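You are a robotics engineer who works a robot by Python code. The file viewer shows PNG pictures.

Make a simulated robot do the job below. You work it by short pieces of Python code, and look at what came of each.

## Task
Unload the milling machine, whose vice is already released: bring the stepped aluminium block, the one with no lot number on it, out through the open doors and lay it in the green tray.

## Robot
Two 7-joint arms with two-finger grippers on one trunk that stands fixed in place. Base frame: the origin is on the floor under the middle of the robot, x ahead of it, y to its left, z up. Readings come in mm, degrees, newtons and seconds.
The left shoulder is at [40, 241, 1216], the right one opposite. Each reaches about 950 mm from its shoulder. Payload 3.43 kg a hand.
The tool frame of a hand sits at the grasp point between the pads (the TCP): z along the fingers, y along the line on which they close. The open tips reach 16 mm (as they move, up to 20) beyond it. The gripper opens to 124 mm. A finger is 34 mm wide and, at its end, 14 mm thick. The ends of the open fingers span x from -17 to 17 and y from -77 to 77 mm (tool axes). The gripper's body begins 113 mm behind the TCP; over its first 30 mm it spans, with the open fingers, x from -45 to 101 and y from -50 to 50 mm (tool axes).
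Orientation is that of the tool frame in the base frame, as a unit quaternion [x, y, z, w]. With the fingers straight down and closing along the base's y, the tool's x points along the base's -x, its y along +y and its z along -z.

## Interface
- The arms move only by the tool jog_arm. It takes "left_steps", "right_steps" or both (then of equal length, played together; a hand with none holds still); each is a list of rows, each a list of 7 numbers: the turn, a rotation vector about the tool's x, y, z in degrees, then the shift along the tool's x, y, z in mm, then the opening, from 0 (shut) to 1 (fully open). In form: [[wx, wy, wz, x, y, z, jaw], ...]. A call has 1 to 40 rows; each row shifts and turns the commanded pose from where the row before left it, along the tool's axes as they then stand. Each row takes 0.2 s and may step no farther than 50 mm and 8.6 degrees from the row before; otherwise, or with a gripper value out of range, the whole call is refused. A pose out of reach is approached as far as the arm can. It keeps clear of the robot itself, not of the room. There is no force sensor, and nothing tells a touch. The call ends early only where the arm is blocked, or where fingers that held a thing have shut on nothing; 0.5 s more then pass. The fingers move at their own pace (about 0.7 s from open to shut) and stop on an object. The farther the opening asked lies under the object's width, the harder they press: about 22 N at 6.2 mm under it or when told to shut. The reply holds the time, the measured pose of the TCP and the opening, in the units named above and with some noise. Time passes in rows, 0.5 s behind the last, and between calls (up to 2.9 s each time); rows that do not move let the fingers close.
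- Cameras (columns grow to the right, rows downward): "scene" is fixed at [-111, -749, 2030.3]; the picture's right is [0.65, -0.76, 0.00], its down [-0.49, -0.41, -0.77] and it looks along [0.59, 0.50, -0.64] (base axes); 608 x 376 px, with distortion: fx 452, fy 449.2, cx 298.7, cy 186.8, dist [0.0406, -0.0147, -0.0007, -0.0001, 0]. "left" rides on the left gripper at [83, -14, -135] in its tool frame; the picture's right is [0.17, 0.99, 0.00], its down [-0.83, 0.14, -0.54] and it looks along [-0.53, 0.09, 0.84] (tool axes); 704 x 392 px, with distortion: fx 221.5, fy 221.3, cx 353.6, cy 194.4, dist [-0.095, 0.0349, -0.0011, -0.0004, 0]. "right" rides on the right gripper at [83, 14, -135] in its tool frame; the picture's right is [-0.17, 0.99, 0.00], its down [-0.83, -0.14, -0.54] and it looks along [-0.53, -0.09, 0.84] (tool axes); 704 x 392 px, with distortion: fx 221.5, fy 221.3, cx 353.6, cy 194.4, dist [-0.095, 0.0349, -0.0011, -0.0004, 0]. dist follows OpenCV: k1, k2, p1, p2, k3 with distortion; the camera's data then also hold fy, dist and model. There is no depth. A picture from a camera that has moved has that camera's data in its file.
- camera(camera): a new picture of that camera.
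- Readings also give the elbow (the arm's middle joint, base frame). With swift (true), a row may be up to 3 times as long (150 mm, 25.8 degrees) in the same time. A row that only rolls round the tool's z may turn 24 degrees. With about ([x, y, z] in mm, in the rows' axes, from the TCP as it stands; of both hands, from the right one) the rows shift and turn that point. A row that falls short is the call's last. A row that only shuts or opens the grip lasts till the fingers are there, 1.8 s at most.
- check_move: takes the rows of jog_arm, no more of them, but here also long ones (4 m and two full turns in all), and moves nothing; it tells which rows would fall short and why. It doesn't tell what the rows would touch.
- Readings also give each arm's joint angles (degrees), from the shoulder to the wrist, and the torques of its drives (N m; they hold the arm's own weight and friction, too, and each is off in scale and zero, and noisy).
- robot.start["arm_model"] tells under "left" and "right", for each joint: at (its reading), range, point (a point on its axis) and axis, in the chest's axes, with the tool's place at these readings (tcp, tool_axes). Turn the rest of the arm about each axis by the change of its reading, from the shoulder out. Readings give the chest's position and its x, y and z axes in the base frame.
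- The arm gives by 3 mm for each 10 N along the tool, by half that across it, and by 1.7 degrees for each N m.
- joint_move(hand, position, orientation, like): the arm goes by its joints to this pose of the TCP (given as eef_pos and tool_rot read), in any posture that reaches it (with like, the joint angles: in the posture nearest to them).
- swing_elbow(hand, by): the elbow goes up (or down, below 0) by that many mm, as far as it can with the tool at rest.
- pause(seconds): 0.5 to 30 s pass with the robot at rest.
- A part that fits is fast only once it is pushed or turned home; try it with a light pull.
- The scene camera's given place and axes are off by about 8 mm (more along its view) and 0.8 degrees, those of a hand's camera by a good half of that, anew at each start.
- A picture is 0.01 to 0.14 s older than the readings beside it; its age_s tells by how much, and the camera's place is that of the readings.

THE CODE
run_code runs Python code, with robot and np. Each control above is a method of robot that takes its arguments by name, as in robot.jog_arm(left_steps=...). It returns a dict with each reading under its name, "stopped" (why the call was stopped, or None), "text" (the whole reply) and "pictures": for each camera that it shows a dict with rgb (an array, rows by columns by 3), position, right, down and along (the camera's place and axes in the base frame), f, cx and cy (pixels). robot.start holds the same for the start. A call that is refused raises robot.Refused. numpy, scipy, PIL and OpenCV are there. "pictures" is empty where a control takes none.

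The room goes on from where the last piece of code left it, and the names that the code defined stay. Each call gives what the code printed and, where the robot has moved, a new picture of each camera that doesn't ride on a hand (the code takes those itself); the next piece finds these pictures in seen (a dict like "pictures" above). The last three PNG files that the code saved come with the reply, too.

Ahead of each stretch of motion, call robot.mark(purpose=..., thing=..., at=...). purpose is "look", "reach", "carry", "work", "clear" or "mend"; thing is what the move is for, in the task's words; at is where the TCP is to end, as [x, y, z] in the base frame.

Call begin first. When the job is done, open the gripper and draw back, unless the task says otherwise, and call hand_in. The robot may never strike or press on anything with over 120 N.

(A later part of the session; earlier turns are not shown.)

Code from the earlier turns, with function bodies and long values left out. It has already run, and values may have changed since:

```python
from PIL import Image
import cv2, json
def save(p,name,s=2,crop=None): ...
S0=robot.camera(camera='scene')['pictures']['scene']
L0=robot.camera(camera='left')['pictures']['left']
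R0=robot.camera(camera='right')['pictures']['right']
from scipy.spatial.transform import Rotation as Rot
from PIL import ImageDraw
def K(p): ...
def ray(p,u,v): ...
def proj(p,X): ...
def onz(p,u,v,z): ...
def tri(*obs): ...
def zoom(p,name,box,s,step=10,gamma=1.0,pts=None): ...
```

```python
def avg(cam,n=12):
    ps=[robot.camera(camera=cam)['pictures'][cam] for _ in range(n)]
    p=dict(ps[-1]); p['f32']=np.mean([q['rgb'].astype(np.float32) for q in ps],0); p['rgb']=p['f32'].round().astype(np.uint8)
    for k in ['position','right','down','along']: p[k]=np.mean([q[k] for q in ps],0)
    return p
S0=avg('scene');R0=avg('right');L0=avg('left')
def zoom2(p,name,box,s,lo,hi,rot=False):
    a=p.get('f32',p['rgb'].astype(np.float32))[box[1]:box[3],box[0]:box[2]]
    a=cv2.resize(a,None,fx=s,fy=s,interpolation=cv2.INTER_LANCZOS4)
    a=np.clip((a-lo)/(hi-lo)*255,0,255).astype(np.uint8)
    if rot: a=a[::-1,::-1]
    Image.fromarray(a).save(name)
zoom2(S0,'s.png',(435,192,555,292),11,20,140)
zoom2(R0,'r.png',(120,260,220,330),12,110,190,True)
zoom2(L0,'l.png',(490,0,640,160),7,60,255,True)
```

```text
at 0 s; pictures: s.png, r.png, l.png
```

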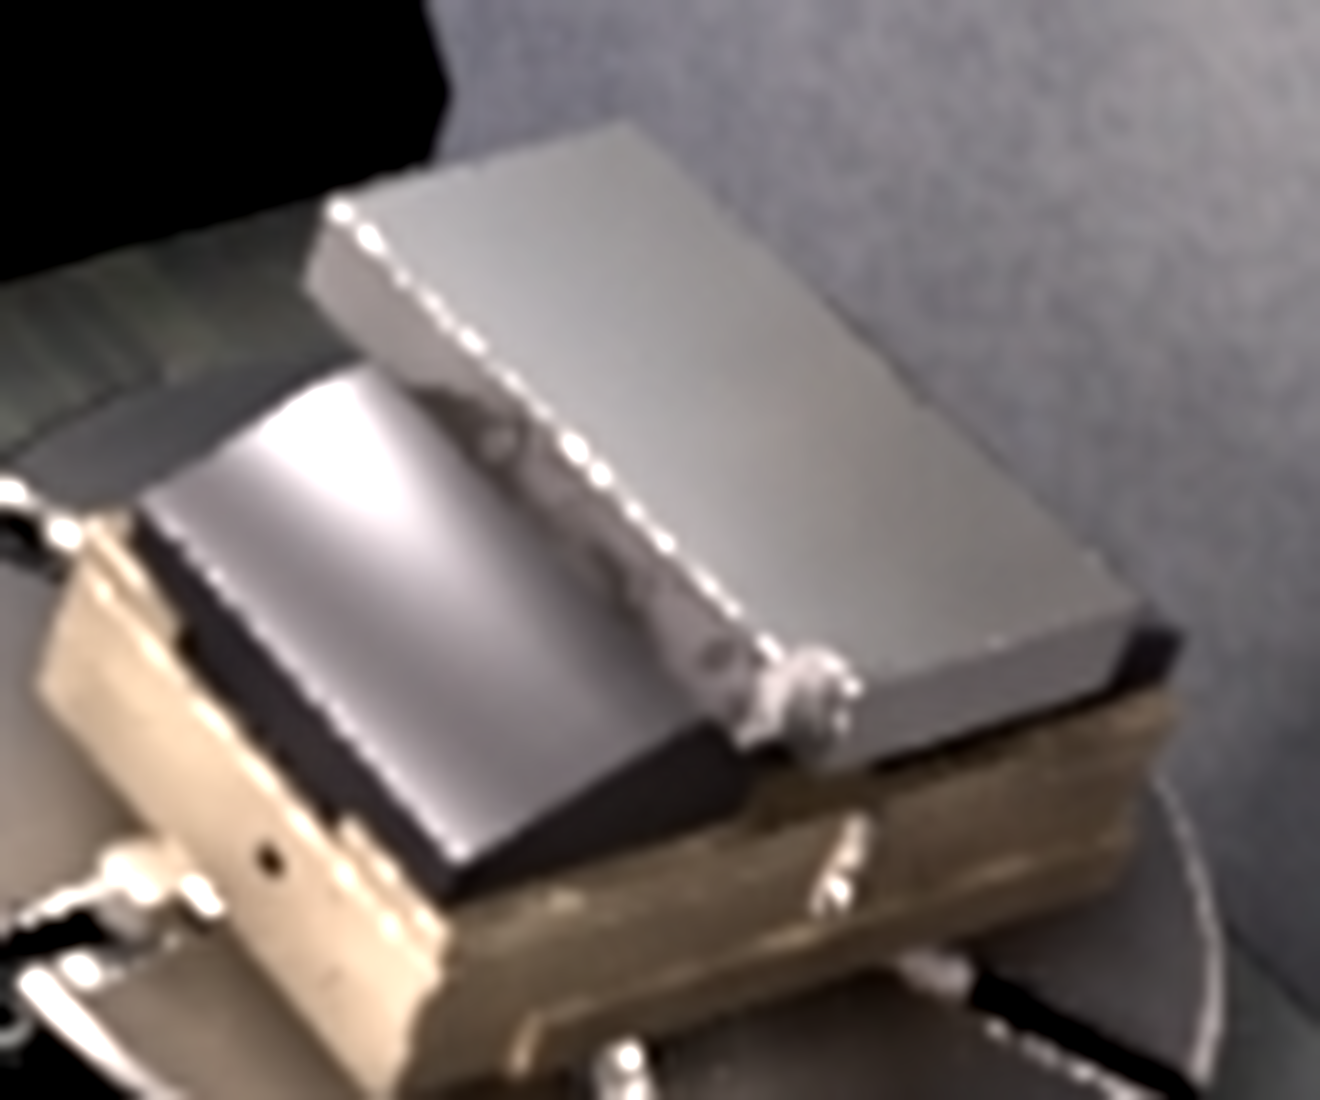

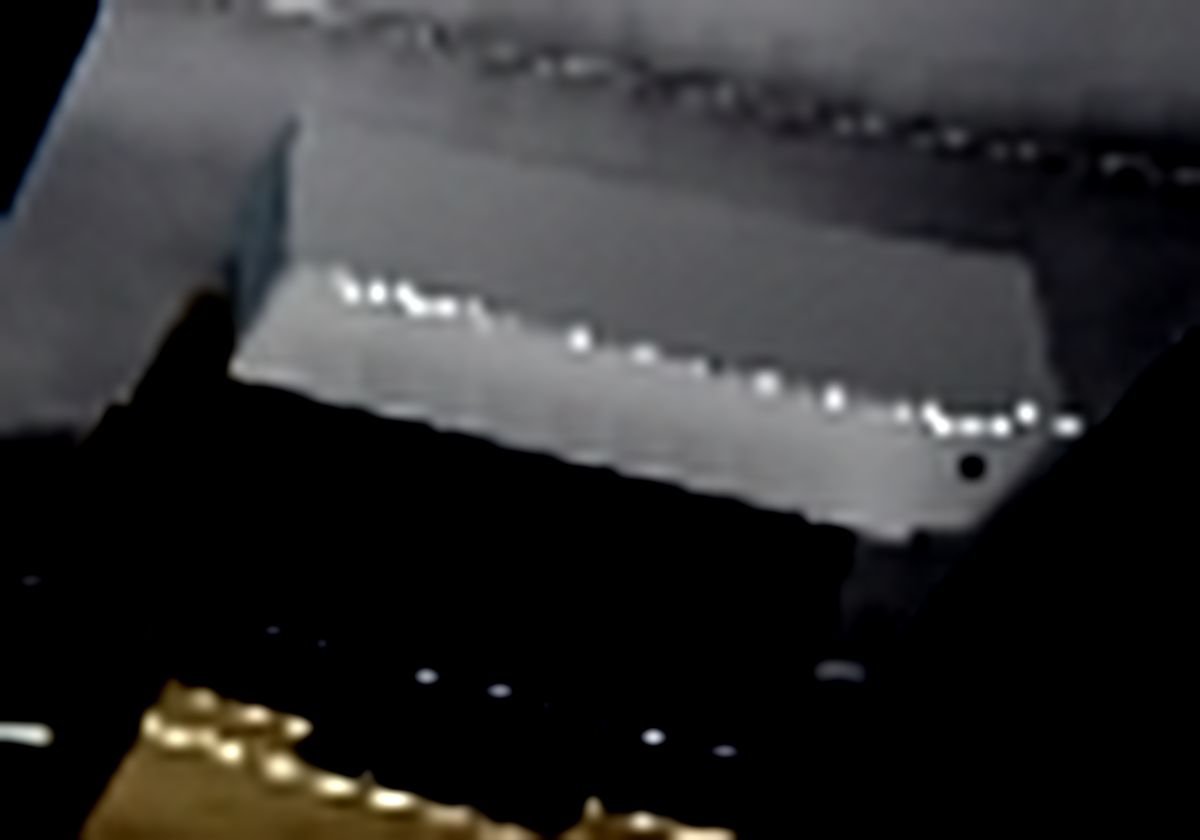

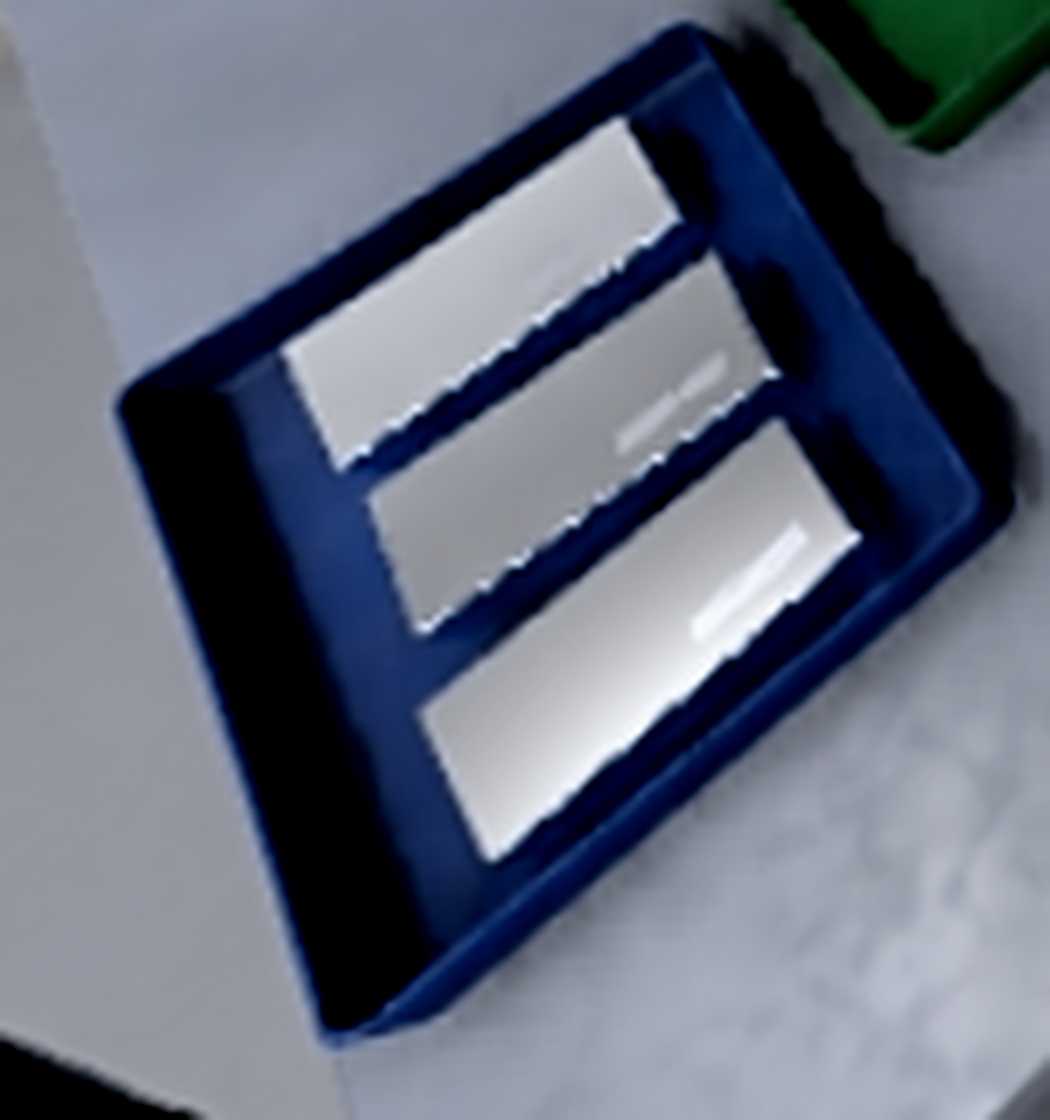

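```python
yaw=np.radians(-28.5); N=np.array([np.cos(yaw),np.sin(yaw),0]); T=np.array([-np.sin(yaw),np.cos(yaw),0]); Z=np.array([0,0,1.]); O=np.array([740.,-620,0])
def m(X): X=np.array(X)-O; return np.array([X@N,X@T,X@Z]).round(1)
def b(n,t,z): return O+n*N+t*T+z*Z
def show(n,*obs):
    X,r=tri(*obs); print(n,X,m(X),r)
show('door bottom',(S0,255,271),(R0,405,153),(L0,330,163))
show('handle top',(S0,212,83),(R0,547,323),(L0,333,381))
show('grease nipple',(S0,341,199.5),(R0,335,254),(L0,196,244.5))
show('dot',(S0,500,251.5),(R0,138.5,290.5))
print('shoulders',m([40,-241,1216]),m([40,241,1216]))
zoom(S0,'s.png',(320,130,500,290),7,gamma=0.5)
zoom(R0,'r.png',(0,100,360,350),4,step=20,gamma=0.5)
zoom(L0,'l.png',(0,150,250,340),5,step=20,gamma=0.5)
```

```text
door bottom [645.8 121.  652.8] [-436.4  606.3  652.8] [4.6, 7.9, 4.5]
handle top [ 623.2  196.6 1435.1] [-492.3  661.9 1435.1] [5.6, 8.4, 3.0]
grease nipple [ 744.7 -185.3 1137.3] [-203.3  384.3 1137.3] [0.9, 2.4, 1.6]
dot [ 670.4 -648.1 1298.4] [ -47.8  -57.9 1298.4] [3.0, 3.0]
shoulders [-7.960e+02 -9.000e-01  1.216e+03] [-1026.    422.7  1216. ]
at 0 s; pictures: s.png, r.png, l.png
```

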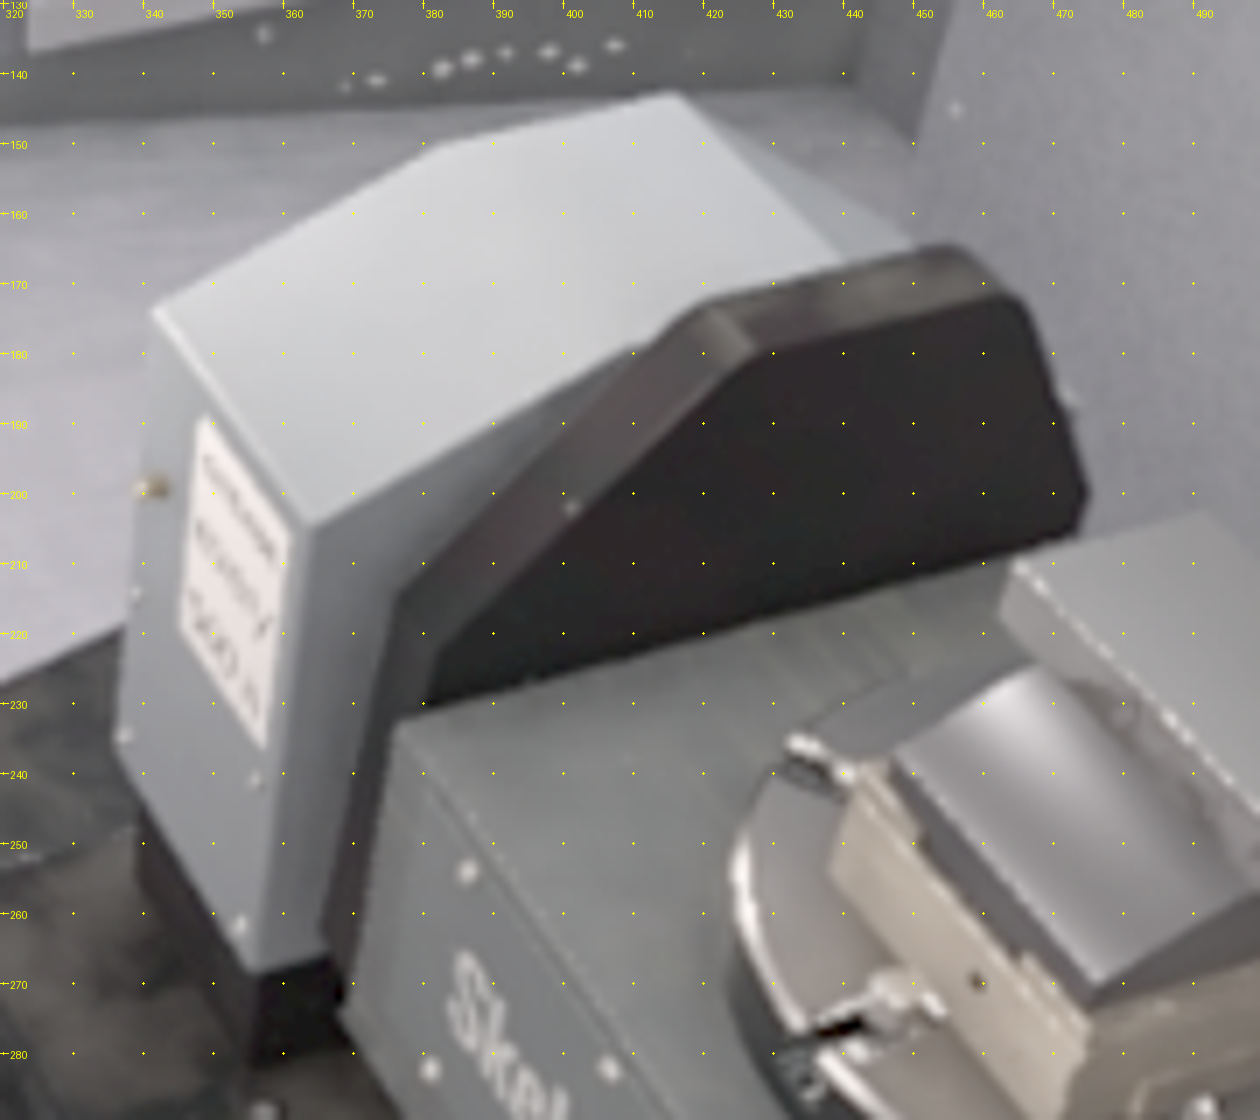

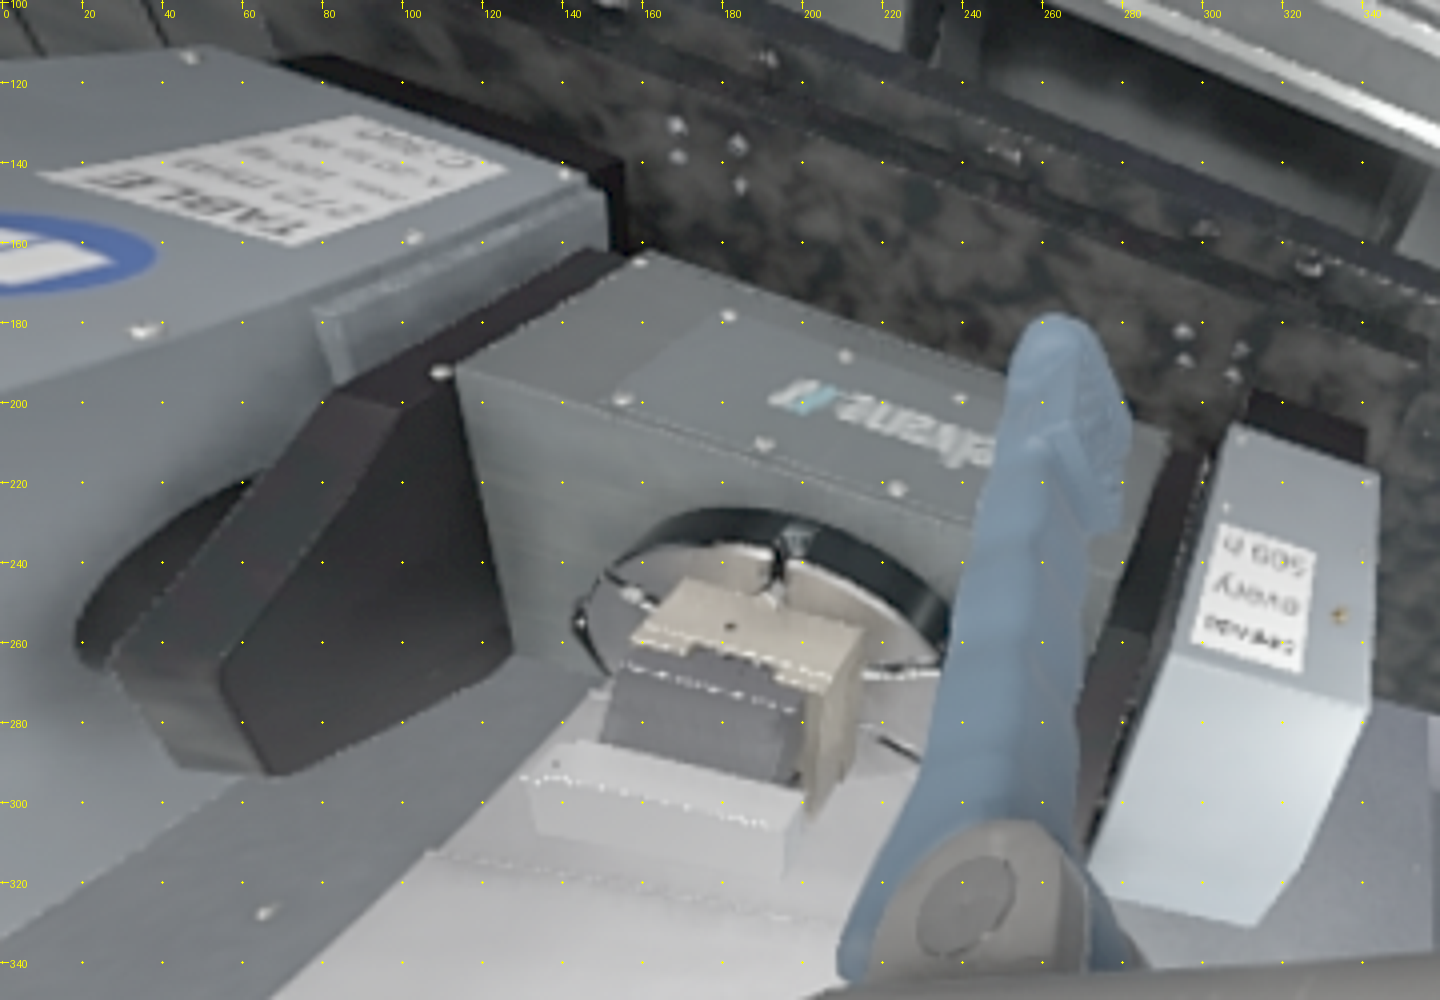

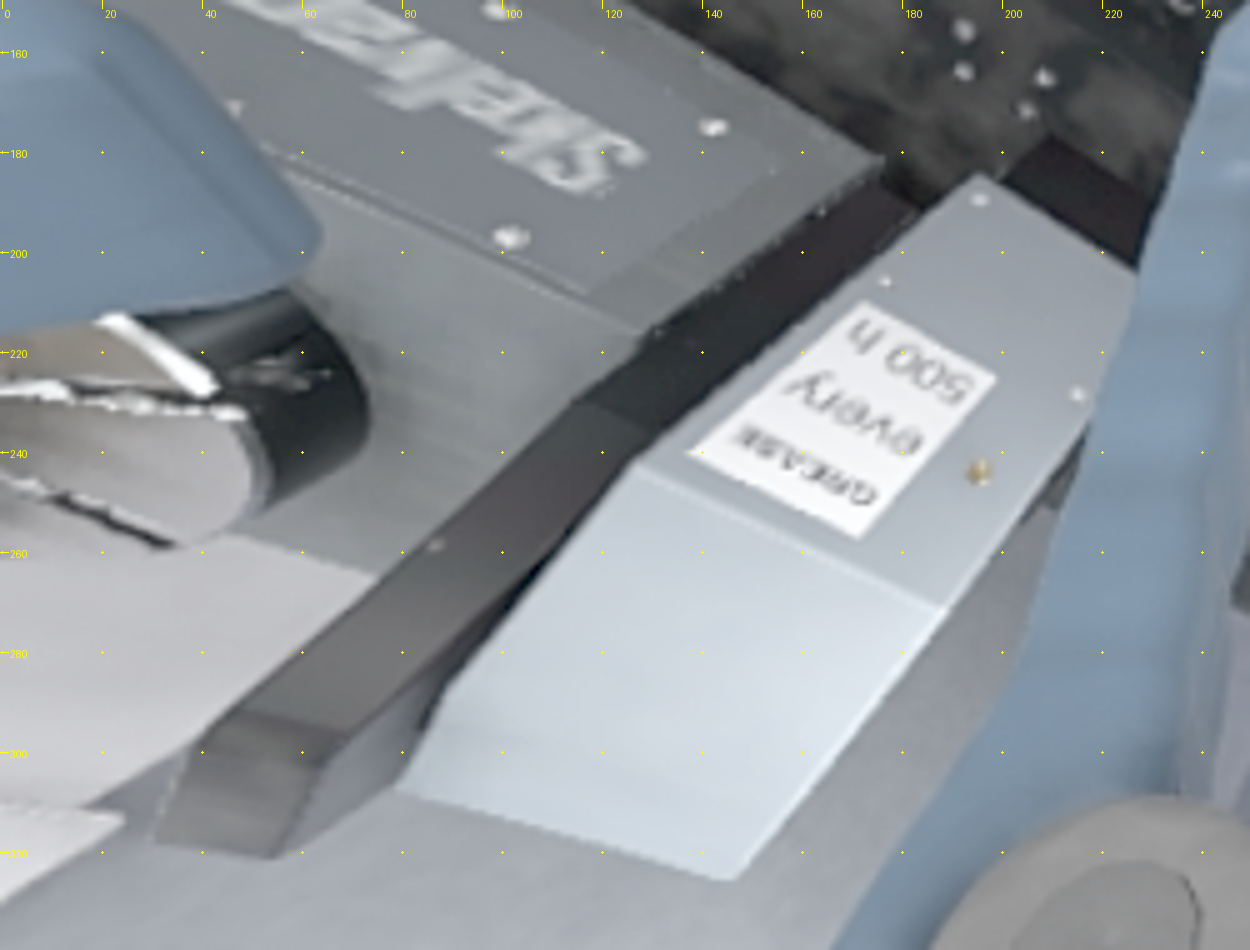

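```python
show('cheek top near inner',(S0,427,180),(L0,44,291))
show('cheek top near outer',(S0,419.5,173),(L0,68,296))
show('cheek top far inner',(S0,464,171.5),(L0,30,318))
show('cheek knee inner',(S0,382,222),(L0,115,229))
show('cradle corner',(S0,376,233),(L0,128,216))
show('housing near inner',(S0,364,204.5),(L0,126.5,242),(R0,293,265))
show('housing near outer',(S0,341.5,174),(L0,189,271.5),(R0,342,277))
show('housing top far outer',(S0,416,142.5),(L0,146,325.5),(R0,313,331))
show('screw',(S0,406.5,282.5),(R0,223.5,221.5))
print('right door bottom',m(onz(R0,160,48,653)))
for z in [1700,1650,1600,1550,1500,1450]: print(z,'tool',m(onz(S0,603,75,z)),'nozzle',m(onz(S0,580,25,z)))
AM=robot.start['arm_model']; CH=np.array(robot.start['chest position'])
def fk(hand,q):
    a=AM[hand]; R=np.eye(3); p=np.zeros(3); pts=[]
    for i in range(7):
        ax=np.array(a['axis'][i]);ax/=np.linalg.norm(ax);pt=np.array(a['point'][i])
        pts.append(R@pt+p+CH)
        Ri=Rot.from_rotvec(ax*np.radians(q[i]-a['at'][i])).as_matrix()
        p=p+R@(pt-Ri@pt); R=R@Ri
    return R@np.array(a['tcp'])+p+CH, R@np.array(a['tool_axes']).T, np.array(pts)
st=robot.start
def pose(hand,s=None):
    s=s or st
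    return np.array(s[hand+'_eef_pos'],float),Rot.from_quat(s[hand+'_tool_rot']).as_matrix()
def frame(z,x):
    z=np.array(z,float);z/=np.linalg.norm(z);x=np.array(x,float);x=x-z*(x@z);x/=np.linalg.norm(x);return np.stack([x,np.cross(z,x),z],1)
def row(p0,Ra,p1,Rb,j):
    return [*np.degrees(Rot.from_matrix(Ra.T@Rb).as_rotvec()),*(Ra.T@(p1-p0)),j]
p0,Ra=pose('right')
r=robot.check_move(right_steps=[[float(x) for x in row(p0,Ra,b(0,0,1300),frame(-Z,T),1)]])
print(r['text'])
r=robot.check_move(right_steps=[[float(x) for x in row(p0,Ra,b(0,0,1300),frame(-Z,-T),1)]])
print(r['text'])
```

```text
cheek top near inner [ 801.  -408.2 1285.2] [ -47.5  215.2 1285.2] [7.8, 7.8]
cheek top near outer [ 817.2 -378.  1284.4] [ -47.6  249.5 1284.4] [7.1, 7.1]
cheek top far inner [ 901.4 -463.8 1288.1] [  67.3  214.3 1288.1] [2.7, 2.7]
cheek knee inner [ 702.3 -350.  1175.5] [-162.   219.3 1175.5] [2.7, 2.7]
cradle corner [ 687.3 -344.9 1141.4] [-177.6  216.6 1141.4] [2.7, 2.7]
housing near inner [ 696.5 -290.5 1209.9] [-195.5  268.8 1209.9] [2.7, 4.4, 4.3]
housing near outer [ 765.9 -164.6 1208. ] [-194.5  412.6 1208. ] [3.9, 1.8, 4.8]
housing top far outer [ 977.5 -281.9 1258.8] [  47.4  410.5 1258.8] [6.5, 3.5, 7.7]
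screw [ 606.7 -488.5 1123.9] [-179.9   52.  1123.9] [2.2, 2.2]
right door bottom [-439.7 -442.9  653. ]
1700 tool [  11.9  -59.7 1700. ] nozzle [ 153.1  121.4 1700. ]
1650 tool [ 117.5    9.9 1650. ] nozzle [ 280.2  218.4 1650. ]
1600 tool [ 223.2   79.5 1600. ] nozzle [ 407.3  315.4 1600. ]
1550 tool [ 328.9  149.1 1550. ] nozzle [ 534.3  412.4 1550. ]
1500 tool [ 434.6  218.7 1500. ] nozzle [ 661.4  509.4 1500. ]
1450 tool [ 540.3  288.2 1450. ] nozzle [ 788.5  606.4 1450. ]
right hand would fall short: row 1 (row 1: joint 5, 6 at its end (1 is at the shoulder); short by 344.0 mm and 62.0 degrees; no clear posture reaches the last pose from here)
right hand would fall short: row 1 (row 1: joint 5, 6 at its end (1 is at the shoulder); short by 344.0 mm and 28.0 degrees; no clear posture reaches the last pose from here)
at 0 s; pictures: scene
```

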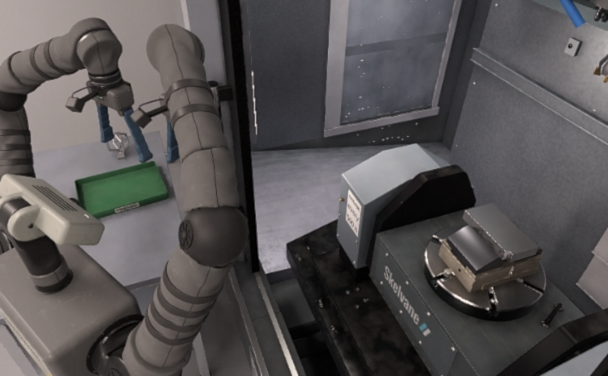

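```python
zoom(S0,'s.png',(55,10,190,175),7,gamma=0.6)
zoom(L0,'l.png',(140,130,560,392),3,step=20,gamma=0.8)
zoom(L0,'l2.png',(400,165,500,275),9,step=10,gamma=0.8)
```

```text
at 0 s; pictures: s.png, l.png, l2.png
```

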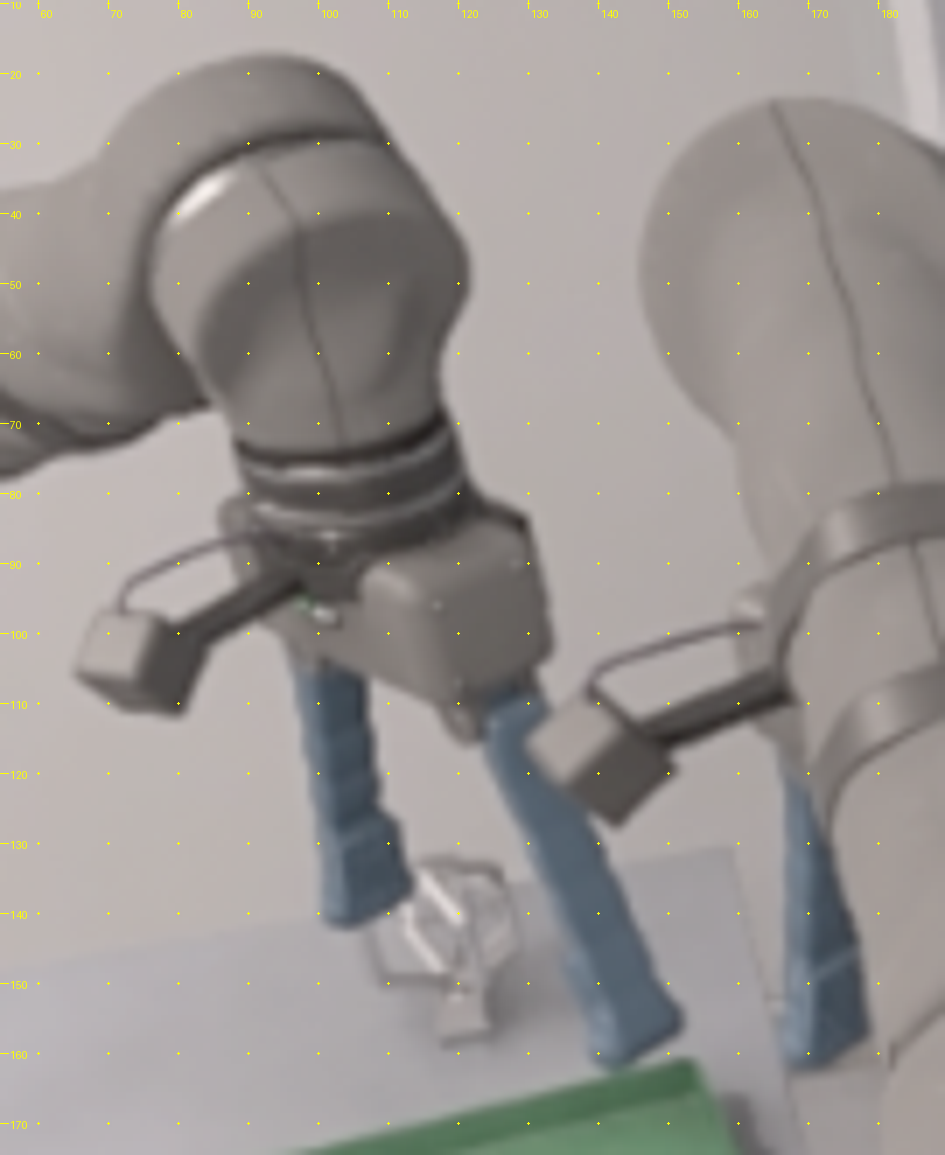

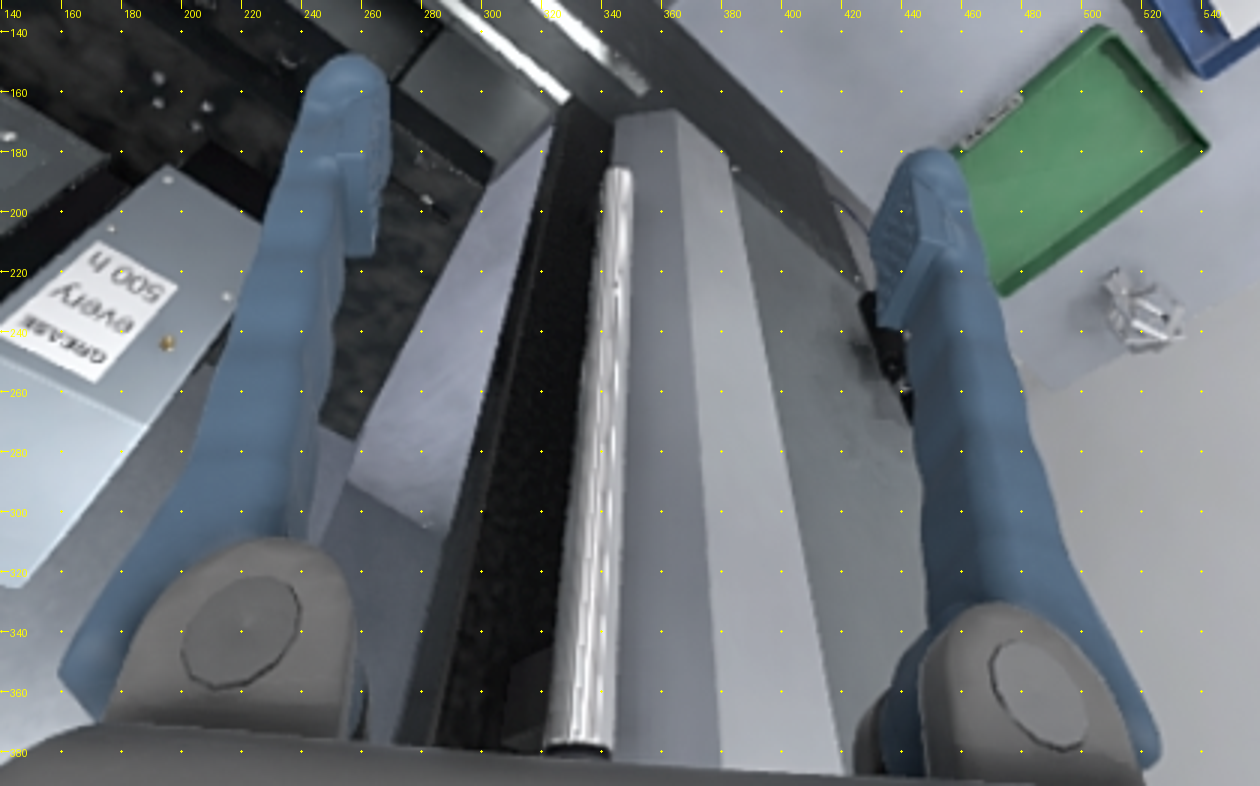

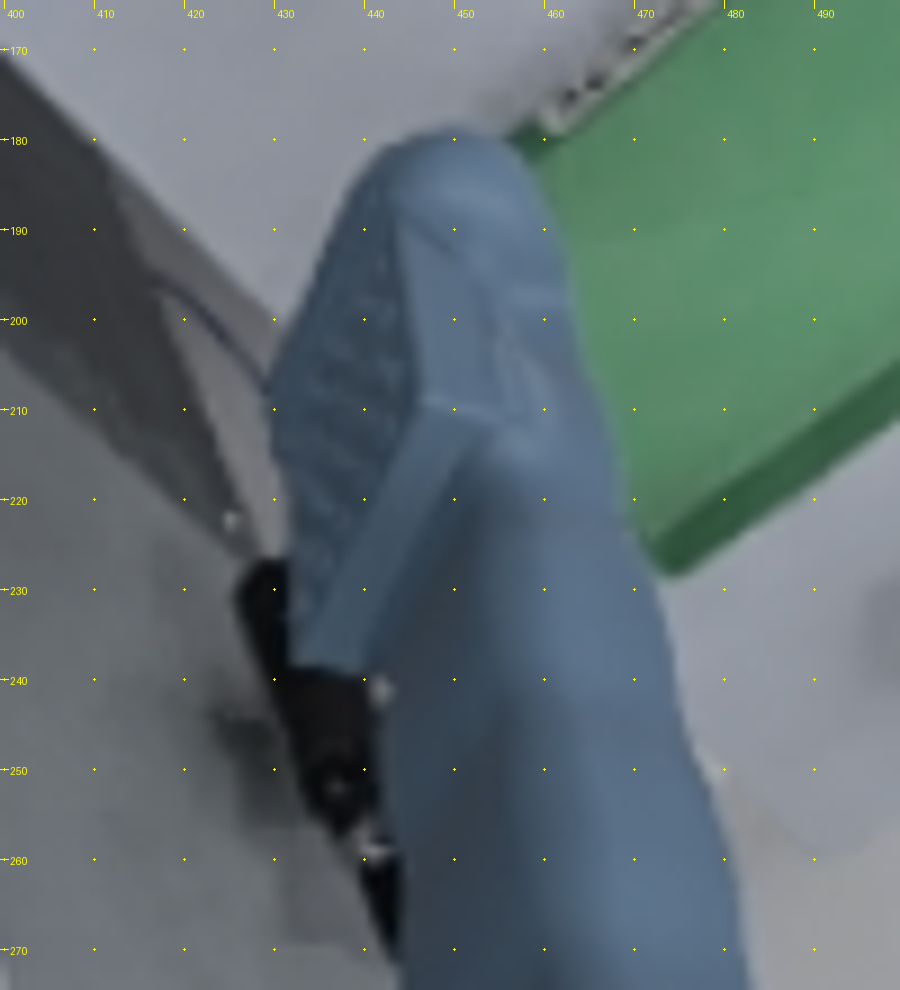

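```python
def tool_pt(p,hand,u,v,x,s=None):
    o,d=ray(p,u,v);P,R=pose(hand,s);o=R.T@(o-P);d=R.T@d;return (o+d*(x-o[0])/d[0]).round(1)
for n,u,v,x in [('pad tip near',443,187,16),('pad rear near',446.5,209.5,14),('pad tip far',429.5,210,-16),('pad rear far',432,238.5,-14),('pad rear back',454,211,14),('tip',450,179,17),('outer',462,194,17),('outer mid',482,270,10),('inner mid',462,270,10),('pivot',486,361,17),
 ('2 pivot',220,340,17),('2 pad rear near',262,181,14),('2 pad rear far',264,214,-14),('2 tip far',269,183,-16),('2 tip near',266,157,16),('2 outer',241,160,17),('2 heel',160,354,10)]:
    print(n,tool_pt(L0,'left',u,v,x))
zoom(R0,'r.png',(510,85,704,215),7,gamma=0.6)
```

```text
pad tip near [16.  62.9 -0.2]
pad rear near [ 14.   56.7 -26.1]
pad tip far [-16.   69.1  15.9]
pad rear far [-14.   58.6 -22.7]
pad rear back [ 14.   61.6 -26.6]
tip [17.  73.3 13.2]
outer [17.  73.9 -8.3]
outer mid [ 10.   61.2 -68.8]
inner mid [ 10.   50.1 -69.9]
pivot [  17.    37.3 -110.2]
2 pivot [  17.   -38.7 -109.6]
2 pad rear near [ 14.  -56.8 -23. ]
2 pad rear far [-14.  -58.3 -19.3]
2 tip far [-16.  -68.6  23.1]
2 tip near [ 16.  -63.8   5.4]
2 outer [ 17.  -76.1  -6.2]
2 heel [  10.   -54.7 -111.5]
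at 0 s; pictures: r.png
```

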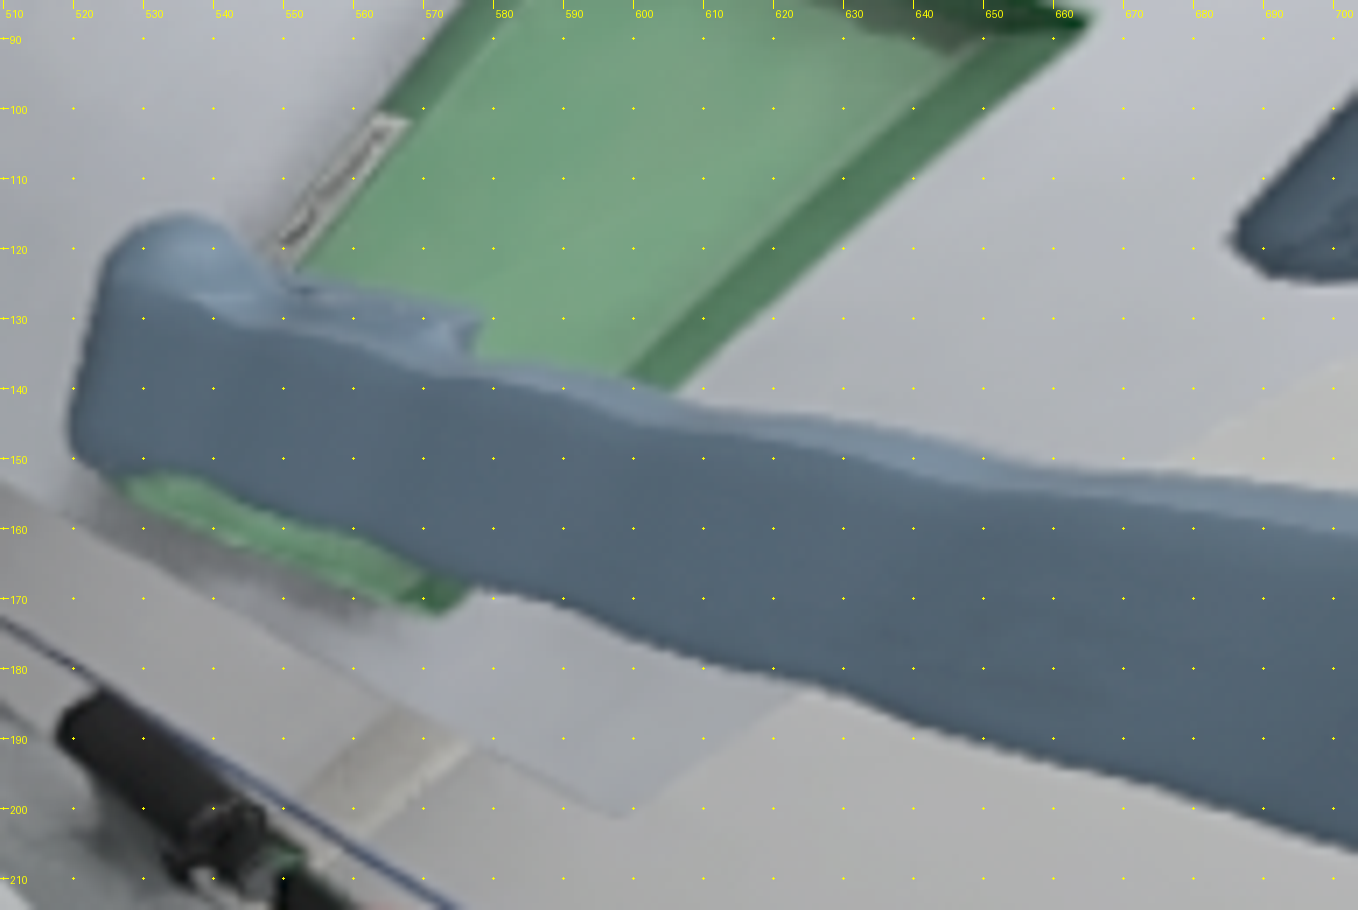

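```python
from scipy.spatial.transform import Slerp
from scipy.optimize import least_squares
def graspR(psi):
    c,s=np.cos(np.radians(psi)),np.sin(np.radians(psi)); return frame(N*c-T*s,-(N*s+T*c))
def bez(ps,s):
    ps=[np.array(p,float) for p in ps]
    while len(ps)>1: ps=[a*(1-s)+c*s for a,c in zip(ps[:-1],ps[1:])]
    return ps[0]
def slerp(Ra,Rb,s): return Ra@Rot.from_rotvec(Rot.from_matrix(Ra.T@Rb).as_rotvec()*s).as_matrix()
def Rz(d): return Rot.from_euler('z',d,degrees=True).as_matrix()
def sample(f,s0=0,s1=1,vmm=40,vdeg=7,ramp=3,n=None):
    ss=np.linspace(s0,s1,400); P=[f(s) for s in ss]
    c=np.r_[0,np.cumsum([max(np.linalg.norm(a[0]-d[0])/vmm,np.degrees(Rot.from_matrix(a[1].T@d[1]).magnitude())/vdeg,1e-9) for a,d in zip(P[:-1],P[1:])])]
    def prof(k): return np.array([min(1,(i+1)/(ramp+1),(k-i)/(ramp+1)) for i in range(k)])
    if n is None:
        n=1
        while prof(n).sum()<c[-1]: n+=1
    u=np.r_[0,np.cumsum(prof(n))];u*=c[-1]/u[-1]
    return [f(s) for s in np.interp(u,c,ss)]
def rows(P): return [[float(x) for x in row(a[0],a[1],d[0],d[1],d[2])] for a,d in zip(P[:-1],P[1:])]
Rg=graspR(40); Pg=b(8,44,1289); Ppre=Pg-110*Rg[:,2]
p0,Ra=pose('right')
def f1(s): return bez([p0,p0+np.array([200,-110,0]),Ppre-110*Rg[:,2]+40*Z,Ppre],s),slerp(Ra,Rg,s),1-(1-52/124)*s
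def camview(P,R,hand='right'):
    sg=1 if hand=='right' else -1
    c=dict(R0); P0,R_0=pose(hand,robot.start); C=R0 if hand=='right' else L0
    c['position']=P+R@R_0.T@(C['position']-P0)
    for k in ['right','down','along']: c[k]=R@R_0.T@C[k]
    return c
for s in np.linspace(0,1,11):
    P,R,j=f1(s); c=camview(P,R)
    print(round(s,1),m(P),'wrist',m(P-245*R[:,2]),round(np.linalg.norm(P-245*R[:,2]-[40,-241,1216])),'cam',m(c['position']),proj(c,[b(0,75,1300),b(0,-75,1300)]).round().tolist())
A=[f1(s) for s in np.linspace(0,1,11)]+[(Pg,Rg,.42)]
print(robot.check_move(right_steps=rows(A))['text'])
W0=Pg+70*Z-245*Rg[:,2]
for W1,hd in [((350,-300,1200),70),((350,-300,1300),60),((380,-280,1250),50),((330,-250,1150),80)]:
    B=[]
    for s in np.linspace(0,1,13):
        R=Rz((hd+68.5)*s)@Rg; B.append((W0*(1-s)+np.array(W1)*s+245*R[:,2],R,.42))
    print(W1,hd,B[-1][0].round(),robot.check_move(right_steps=rows(A+B))['text'])
```

```text
0.0 [-613.6  265.4 1461.6] wrist [-613.6  265.4 1706.6] 587 cam [-691.2  229.6 1595.7] [[195.0, 315.0], [132.0, 301.0]]
0.1 [-545.4  262.8 1457.8] wrist [-571.2  291.2 1699.8] 608 cam [-636.1  240.6 1586.5] [[216.0, 273.0], [163.0, 251.0]]
0.2 [-478.1  256.  1447.5] wrist [-529.9  311.6 1680.4] 620 cam [-581.6  246.3 1567.9] [[237.0, 241.0], [189.0, 212.0]]
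0.3 [-412.8  245.7 1431.9] wrist [-489.8  326.3 1650. ] 624 cam [-528.2  247.  1541.3] [[258.0, 215.0], [213.0, 181.0]]
0.4 [-350.1  232.2 1412.4] wrist [-451.   335.3 1610.3] 623 cam [-476.4  242.8 1508.4] [[278.0, 195.0], [236.0, 154.0]]
0.5 [-290.9  216.1 1390.3] wrist [-413.9  338.6 1563.2] 618 cam [-426.9  234.1 1470.9] [[297.0, 179.0], [256.0, 130.0]]
0.6 [-236.1  197.9 1367. ] wrist [-378.6  336.  1510.7] 612 cam [-380.   221.3 1430.5] [[315.0, 167.0], [276.0, 109.0]]
0.7 [-186.3  178.2 1343.9] wrist [-345.5  327.9 1454.7] 607 cam [-336.6  204.6 1389. ] [[329.0, 160.0], [293.0, 91.0]]
0.8 [-142.6  157.4 1322.3] wrist [-315.1  314.3 1397.7] 603 cam [-297.1  184.5 1348.2] [[340.0, 157.0], [308.0, 74.0]]
0.9 [-105.6  136.1 1303.6] wrist [-287.7  295.5 1341.6] 602 cam [-262.5  161.5 1310. ] [[346.0, 160.0], [321.0, 60.0]]
1.0 [ -76.3  114.7 1289. ] wrist [-263.9  272.2 1289. ] 603 cam [-233.3  136.2 1276.3] [[347.0, 168.0], [332.0, 50.0]]
right hand would fall short: row 3, 4, 5, 6, 7, 8, 9, 10, 11 (row 3: joint 5, 6 at its end (1 is at the shoulder); short by 7.0 mm and 1.0 degrees; another posture of the arm reaches the last pose)
(350, -300, 1200) 70 [ 434.  -70. 1200.] right hand would fall short: row 3, 4, 5, 6, 7, 8, 9, 10, 11, 12, 13, 14, 15, 16, 17, 18, 19, 20, 21, 22, 23, 24 (row 3: joint 5, 6 at its end (1 is at the shoulder); short by 7.0 mm and 1.0 degrees; another posture of the arm reaches the last pose)
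(350, -300, 1300) 60 [ 472.  -88. 1300.] right hand would fall short: row 3, 4, 5, 6, 7, 8, 9, 10, 11, 12, 13, 14, 15, 16, 17, 18, 19, 20, 21, 22, 23, 24 (row 3: joint 5, 6 at its end (1 is at the shoulder); short by 7.0 mm and 1.0 degrees; another posture of the arm reaches the last pose)
(380, -280, 1250) 50 [ 537.  -92. 1250.] right hand would fall short: row 3, 4, 5, 6, 7, 8, 9, 10, 11, 12, 13, 14, 15, 16, 17, 18, 19, 20, 21, 22, 23, 24 (row 3: joint 5, 6 at its end (1 is at the shoulder); short by 7.0 mm and 1.0 degrees; another posture of the arm reaches the last pose)
(330, -250, 1150) 80 [ 373.   -9. 1150.] right hand would fall short: row 3, 4, 5, 6, 7, 8, 9, 10, 11, 12, 13, 14, 15, 16, 17, 18, 19, 20, 21, 22, 23, 24 (row 3: joint 5, 6 at its end (1 is at the shoulder); short by 7.0 mm and 1.0 degrees; another posture of the arm reaches the last pose)
at 0 s; pictures: scene
```

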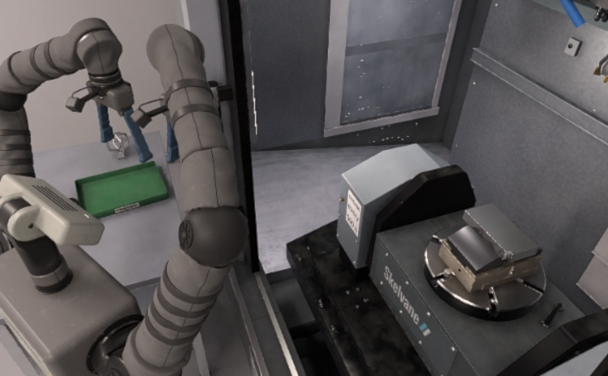

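```python
np.set_printoptions(suppress=True,linewidth=170)
def ik(hand,P,R,q0,lim=False,elz=None,w=0.02):
    rg=np.array(AM[hand]['range'])
    def res(q):
        p,r,pts=fk(hand,q)
        e=[p-P,np.degrees(Rot.from_matrix(R.T@r).as_rotvec())*4,w*(q-q0)*np.array([2,2,2,1,.5,.5,.5])]
        if elz is not None: e.append([0.2*(pts[3][2]-elz)])
        return np.concatenate(e)
    if lim: r=least_squares(res,np.clip(q0,rg[:,0]+1,rg[:,1]-1),bounds=(rg[:,0],rg[:,1]))
    else: r=least_squares(res,q0)
    return r.x,np.linalg.norm(r.fun[:6])
def sim(hand,A,q,elz=None,lim=False,pr=True):
    for i,a in enumerate(A):
        q,e=ik(hand,a[0],a[1],np.array(q,float),lim,None if elz is None else elz[i])
        if pr: print(i,a[0].round(),q.round(),round(e,1),'elbow',fk(hand,q)[2][3].round())
    return q
qR=np.array(st['right_joint angles']);qL=np.array(st['left_joint angles'])
q=sim('right',A,qR)
B=[]
for s in np.linspace(0,1,13):
    R=Rz((70+68.5)*s)@Rg; B.append((W0*(1-s)+np.array((350,-300,1200))*s+245*R[:,2],R,.42))
sim('right',B,q)
rng=np.random.default_rng(0); rg=np.array(AM['right']['range']); out=[]
for i in range(40):
    q,e=ik('right',Pg,Rg,rng.uniform(rg[:,0],rg[:,1]),True,w=0.002)
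    if e<1: out.append(np.r_[q,fk('right',q)[2][3]].round())
print(np.array(sorted(out,key=lambda r:(r[5]>0,r[-1]))))
```

```text
0 [ 327.  -94. 1462.] [ 160.   20. -107.   76. -144. -152.  119.] 0.0 elbow [ 170. -340. 1544.]
1 [ 386. -129. 1458.] [ 157.   17. -112.   70. -138. -170.  124.] 0.0 elbow [ 190. -319. 1542.]
2 [ 442. -167. 1447.] [ 155.   14. -117.   66. -140. -178.  121.] 0.0 elbow [ 208. -304. 1536.]
3 [ 494. -207. 1432.] [ 150.   14. -118.   64. -145. -187.  122.] 0.0 elbow [ 234. -304. 1521.]
4 [ 543. -249. 1412.] [ 145.   15. -119.   65. -147. -198.  127.] 0.0 elbow [ 259. -310. 1502.]
5 [ 587. -291. 1390.] [ 141.   17. -121.   67. -150. -209.  132.] 0.0 elbow [ 279. -321. 1483.]
6 [ 627. -333. 1367.] [ 136.   19. -123.   69. -154. -217.  137.] 0.0 elbow [ 297. -334. 1461.]
7 [ 661. -374. 1344.] [ 132.   21. -125.   71. -160. -225.  142.] 0.0 elbow [ 313. -348. 1437.]
8 [ 690. -414. 1322.] [ 128.   23. -128.   72. -167. -231.  147.] 0.0 elbow [ 325. -363. 1413.]
9 [ 712. -450. 1304.] [ 124.   25. -131.   72. -175. -236.  151.] 0.0 elbow [ 335. -377. 1388.]
10 [ 728. -483. 1289.] [ 120.   27. -134.   72. -184. -240.  155.] 0.0 elbow [ 342. -391. 1363.]
11 [ 768. -585. 1289.] [ 115.   29. -135.   53. -174. -263.  161.] 0.0 elbow [ 350. -402. 1332.]
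0 [ 768. -585. 1359.] [ 118.   27. -133.   48. -171. -266.  155.] 0.0 elbow [ 346. -390. 1355.]
1 [ 784. -558. 1346.] [ 122.   33. -133.   61. -172. -273.  161.] 0.0 elbow [ 324. -420. 1365.]
2 [ 796. -522. 1332.] [ 124.   37. -133.   71. -174. -281.  167.] 0.0 elbow [ 306. -444. 1369.]
3 [ 800. -479. 1319.] [ 126.   41. -133.   80. -177. -289.  173.] 0.0 elbow [ 289. -464. 1369.]
4 [ 795. -431. 1306.] [ 128.   44. -133.   88. -180. -296.  179.] 0.0 elbow [ 273. -482. 1367.]
5 [ 782. -379. 1293.] [ 129.   48. -134.   96. -184. -304.  185.] 0.0 elbow [ 259. -498. 1362.]
6 [ 759. -325. 1280.] [ 130.   51. -134.  103. -189. -312.  191.] 0.0 elbow [ 245. -512. 1356.]
7 [ 726. -272. 1266.] [ 130.   54. -134.  109. -196. -320.  198.] 0.0 elbow [ 233. -525. 1348.]
8 [ 684. -220. 1253.] [ 130.   57. -134.  115. -205. -327.  207.] 0.0 elbow [ 221. -537. 1338.]
9 [ 632. -172. 1240.] [ 130.   60. -134.  121. -218. -333.  219.] 0.0 elbow [ 210. -548. 1327.]
10 [ 572. -131. 1226.] [ 129.   63. -134.  127. -237. -339.  237.] 0.0 elbow [ 199. -558. 1315.]
11 [ 506.  -96. 1213.] [ 128.   65. -135.  132. -265. -341.  261.] 0.0 elbow [ 189. -566. 1304.]
12 [ 434.  -70. 1200.] [ 129.   67. -137.  137. -294. -339.  284.] 0.0 elbow [ 181. -571. 1297.]
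[[  72.   18.  -14.   53.  -30.  -86.  -10.  383. -347. 1133.]
 [  73.   22.  -24.   53.  -20.  -91.   -4.  378. -368. 1143.]
 [  75.   -3.   32.   53.  -83.  -58.  -25.  401. -238. 1145.]
 [  79.   30.  -47.   53.    1.  -99.    7.  368. -404. 1174.]
 [  85.  -13.   63.   53. -123.  -42.  -20.  404. -189. 1198.]
 [  88.   34.  -69.   53.   20. -104.   18.  360. -424. 1213.]
 [  94.   35.  -83.   53.   31. -105.   24.  356. -429. 1239.]
 [ 105.  -14.  109.   53.  164.  -37.   16.  394. -182. 1297.]
 [ 105.  -14.  109.   53.  164.  -37.   16.  394. -182. 1297.]
 [ 105.  -14.  109.   53.  164.  -37.   16.  394. -182. 1297.]
 [ 105.  -14.  109.   53.  164.  -37.   16.  394. -182. 1297.]
 [ 112.   31. -127.   53.   60.  -99.   38.  350. -411. 1319.]
 [ 112.  -10.  128.   53.  138.  -44.   30.  385. -203. 1335.]
 [ 118.   -4.  147.   53.  119.  -54.   39.  376. -236. 1364.]
 [ 118.   -4.  147.   53.  119.  -54.   39.  376. -236. 1364.]
 [  73.   22.  -24.   53.  106.   91.  122.  378. -366. 1142.]
 [  80.   31.  -50.   53.  123.  100.  127.  366. -408. 1180.]
 [ 105.   34. -109.   53.  164.  103.  149.  351. -425. 1287.]
 [ 113.   -9.  131.   53.  -69.   45. -172.  384. -207. 1340.]
 [ 113.   -9.  131.   53.  -69.   45. -172.  384. -207. 1340.]
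 [ 113.   -9.  131.   53.  -69.   45. -172.  384. -207. 1340.]
 [ 113.   -9.  131.   53.  -69.   45. -172.  384. -207. 1340.]
 [ 113.   -9.  131.   53.  -69.   45. -172.  384. -207. 1340.]
 [ 118.   26. -146.   53. -164.   93.  167.  351. -385. 1349.]
 [ 118.   26. -146.   53. -164.   93.  167.  351. -385. 1349.]
 [ 118.   26. -146.   53. -164.   93.  167.  351. -385. 1349.]
 [ 118.   -4.  147.   53.  -90.   54. -170.  376. -236. 1364.]]
at 0 s; pictures: none, as the robot has not moved
```

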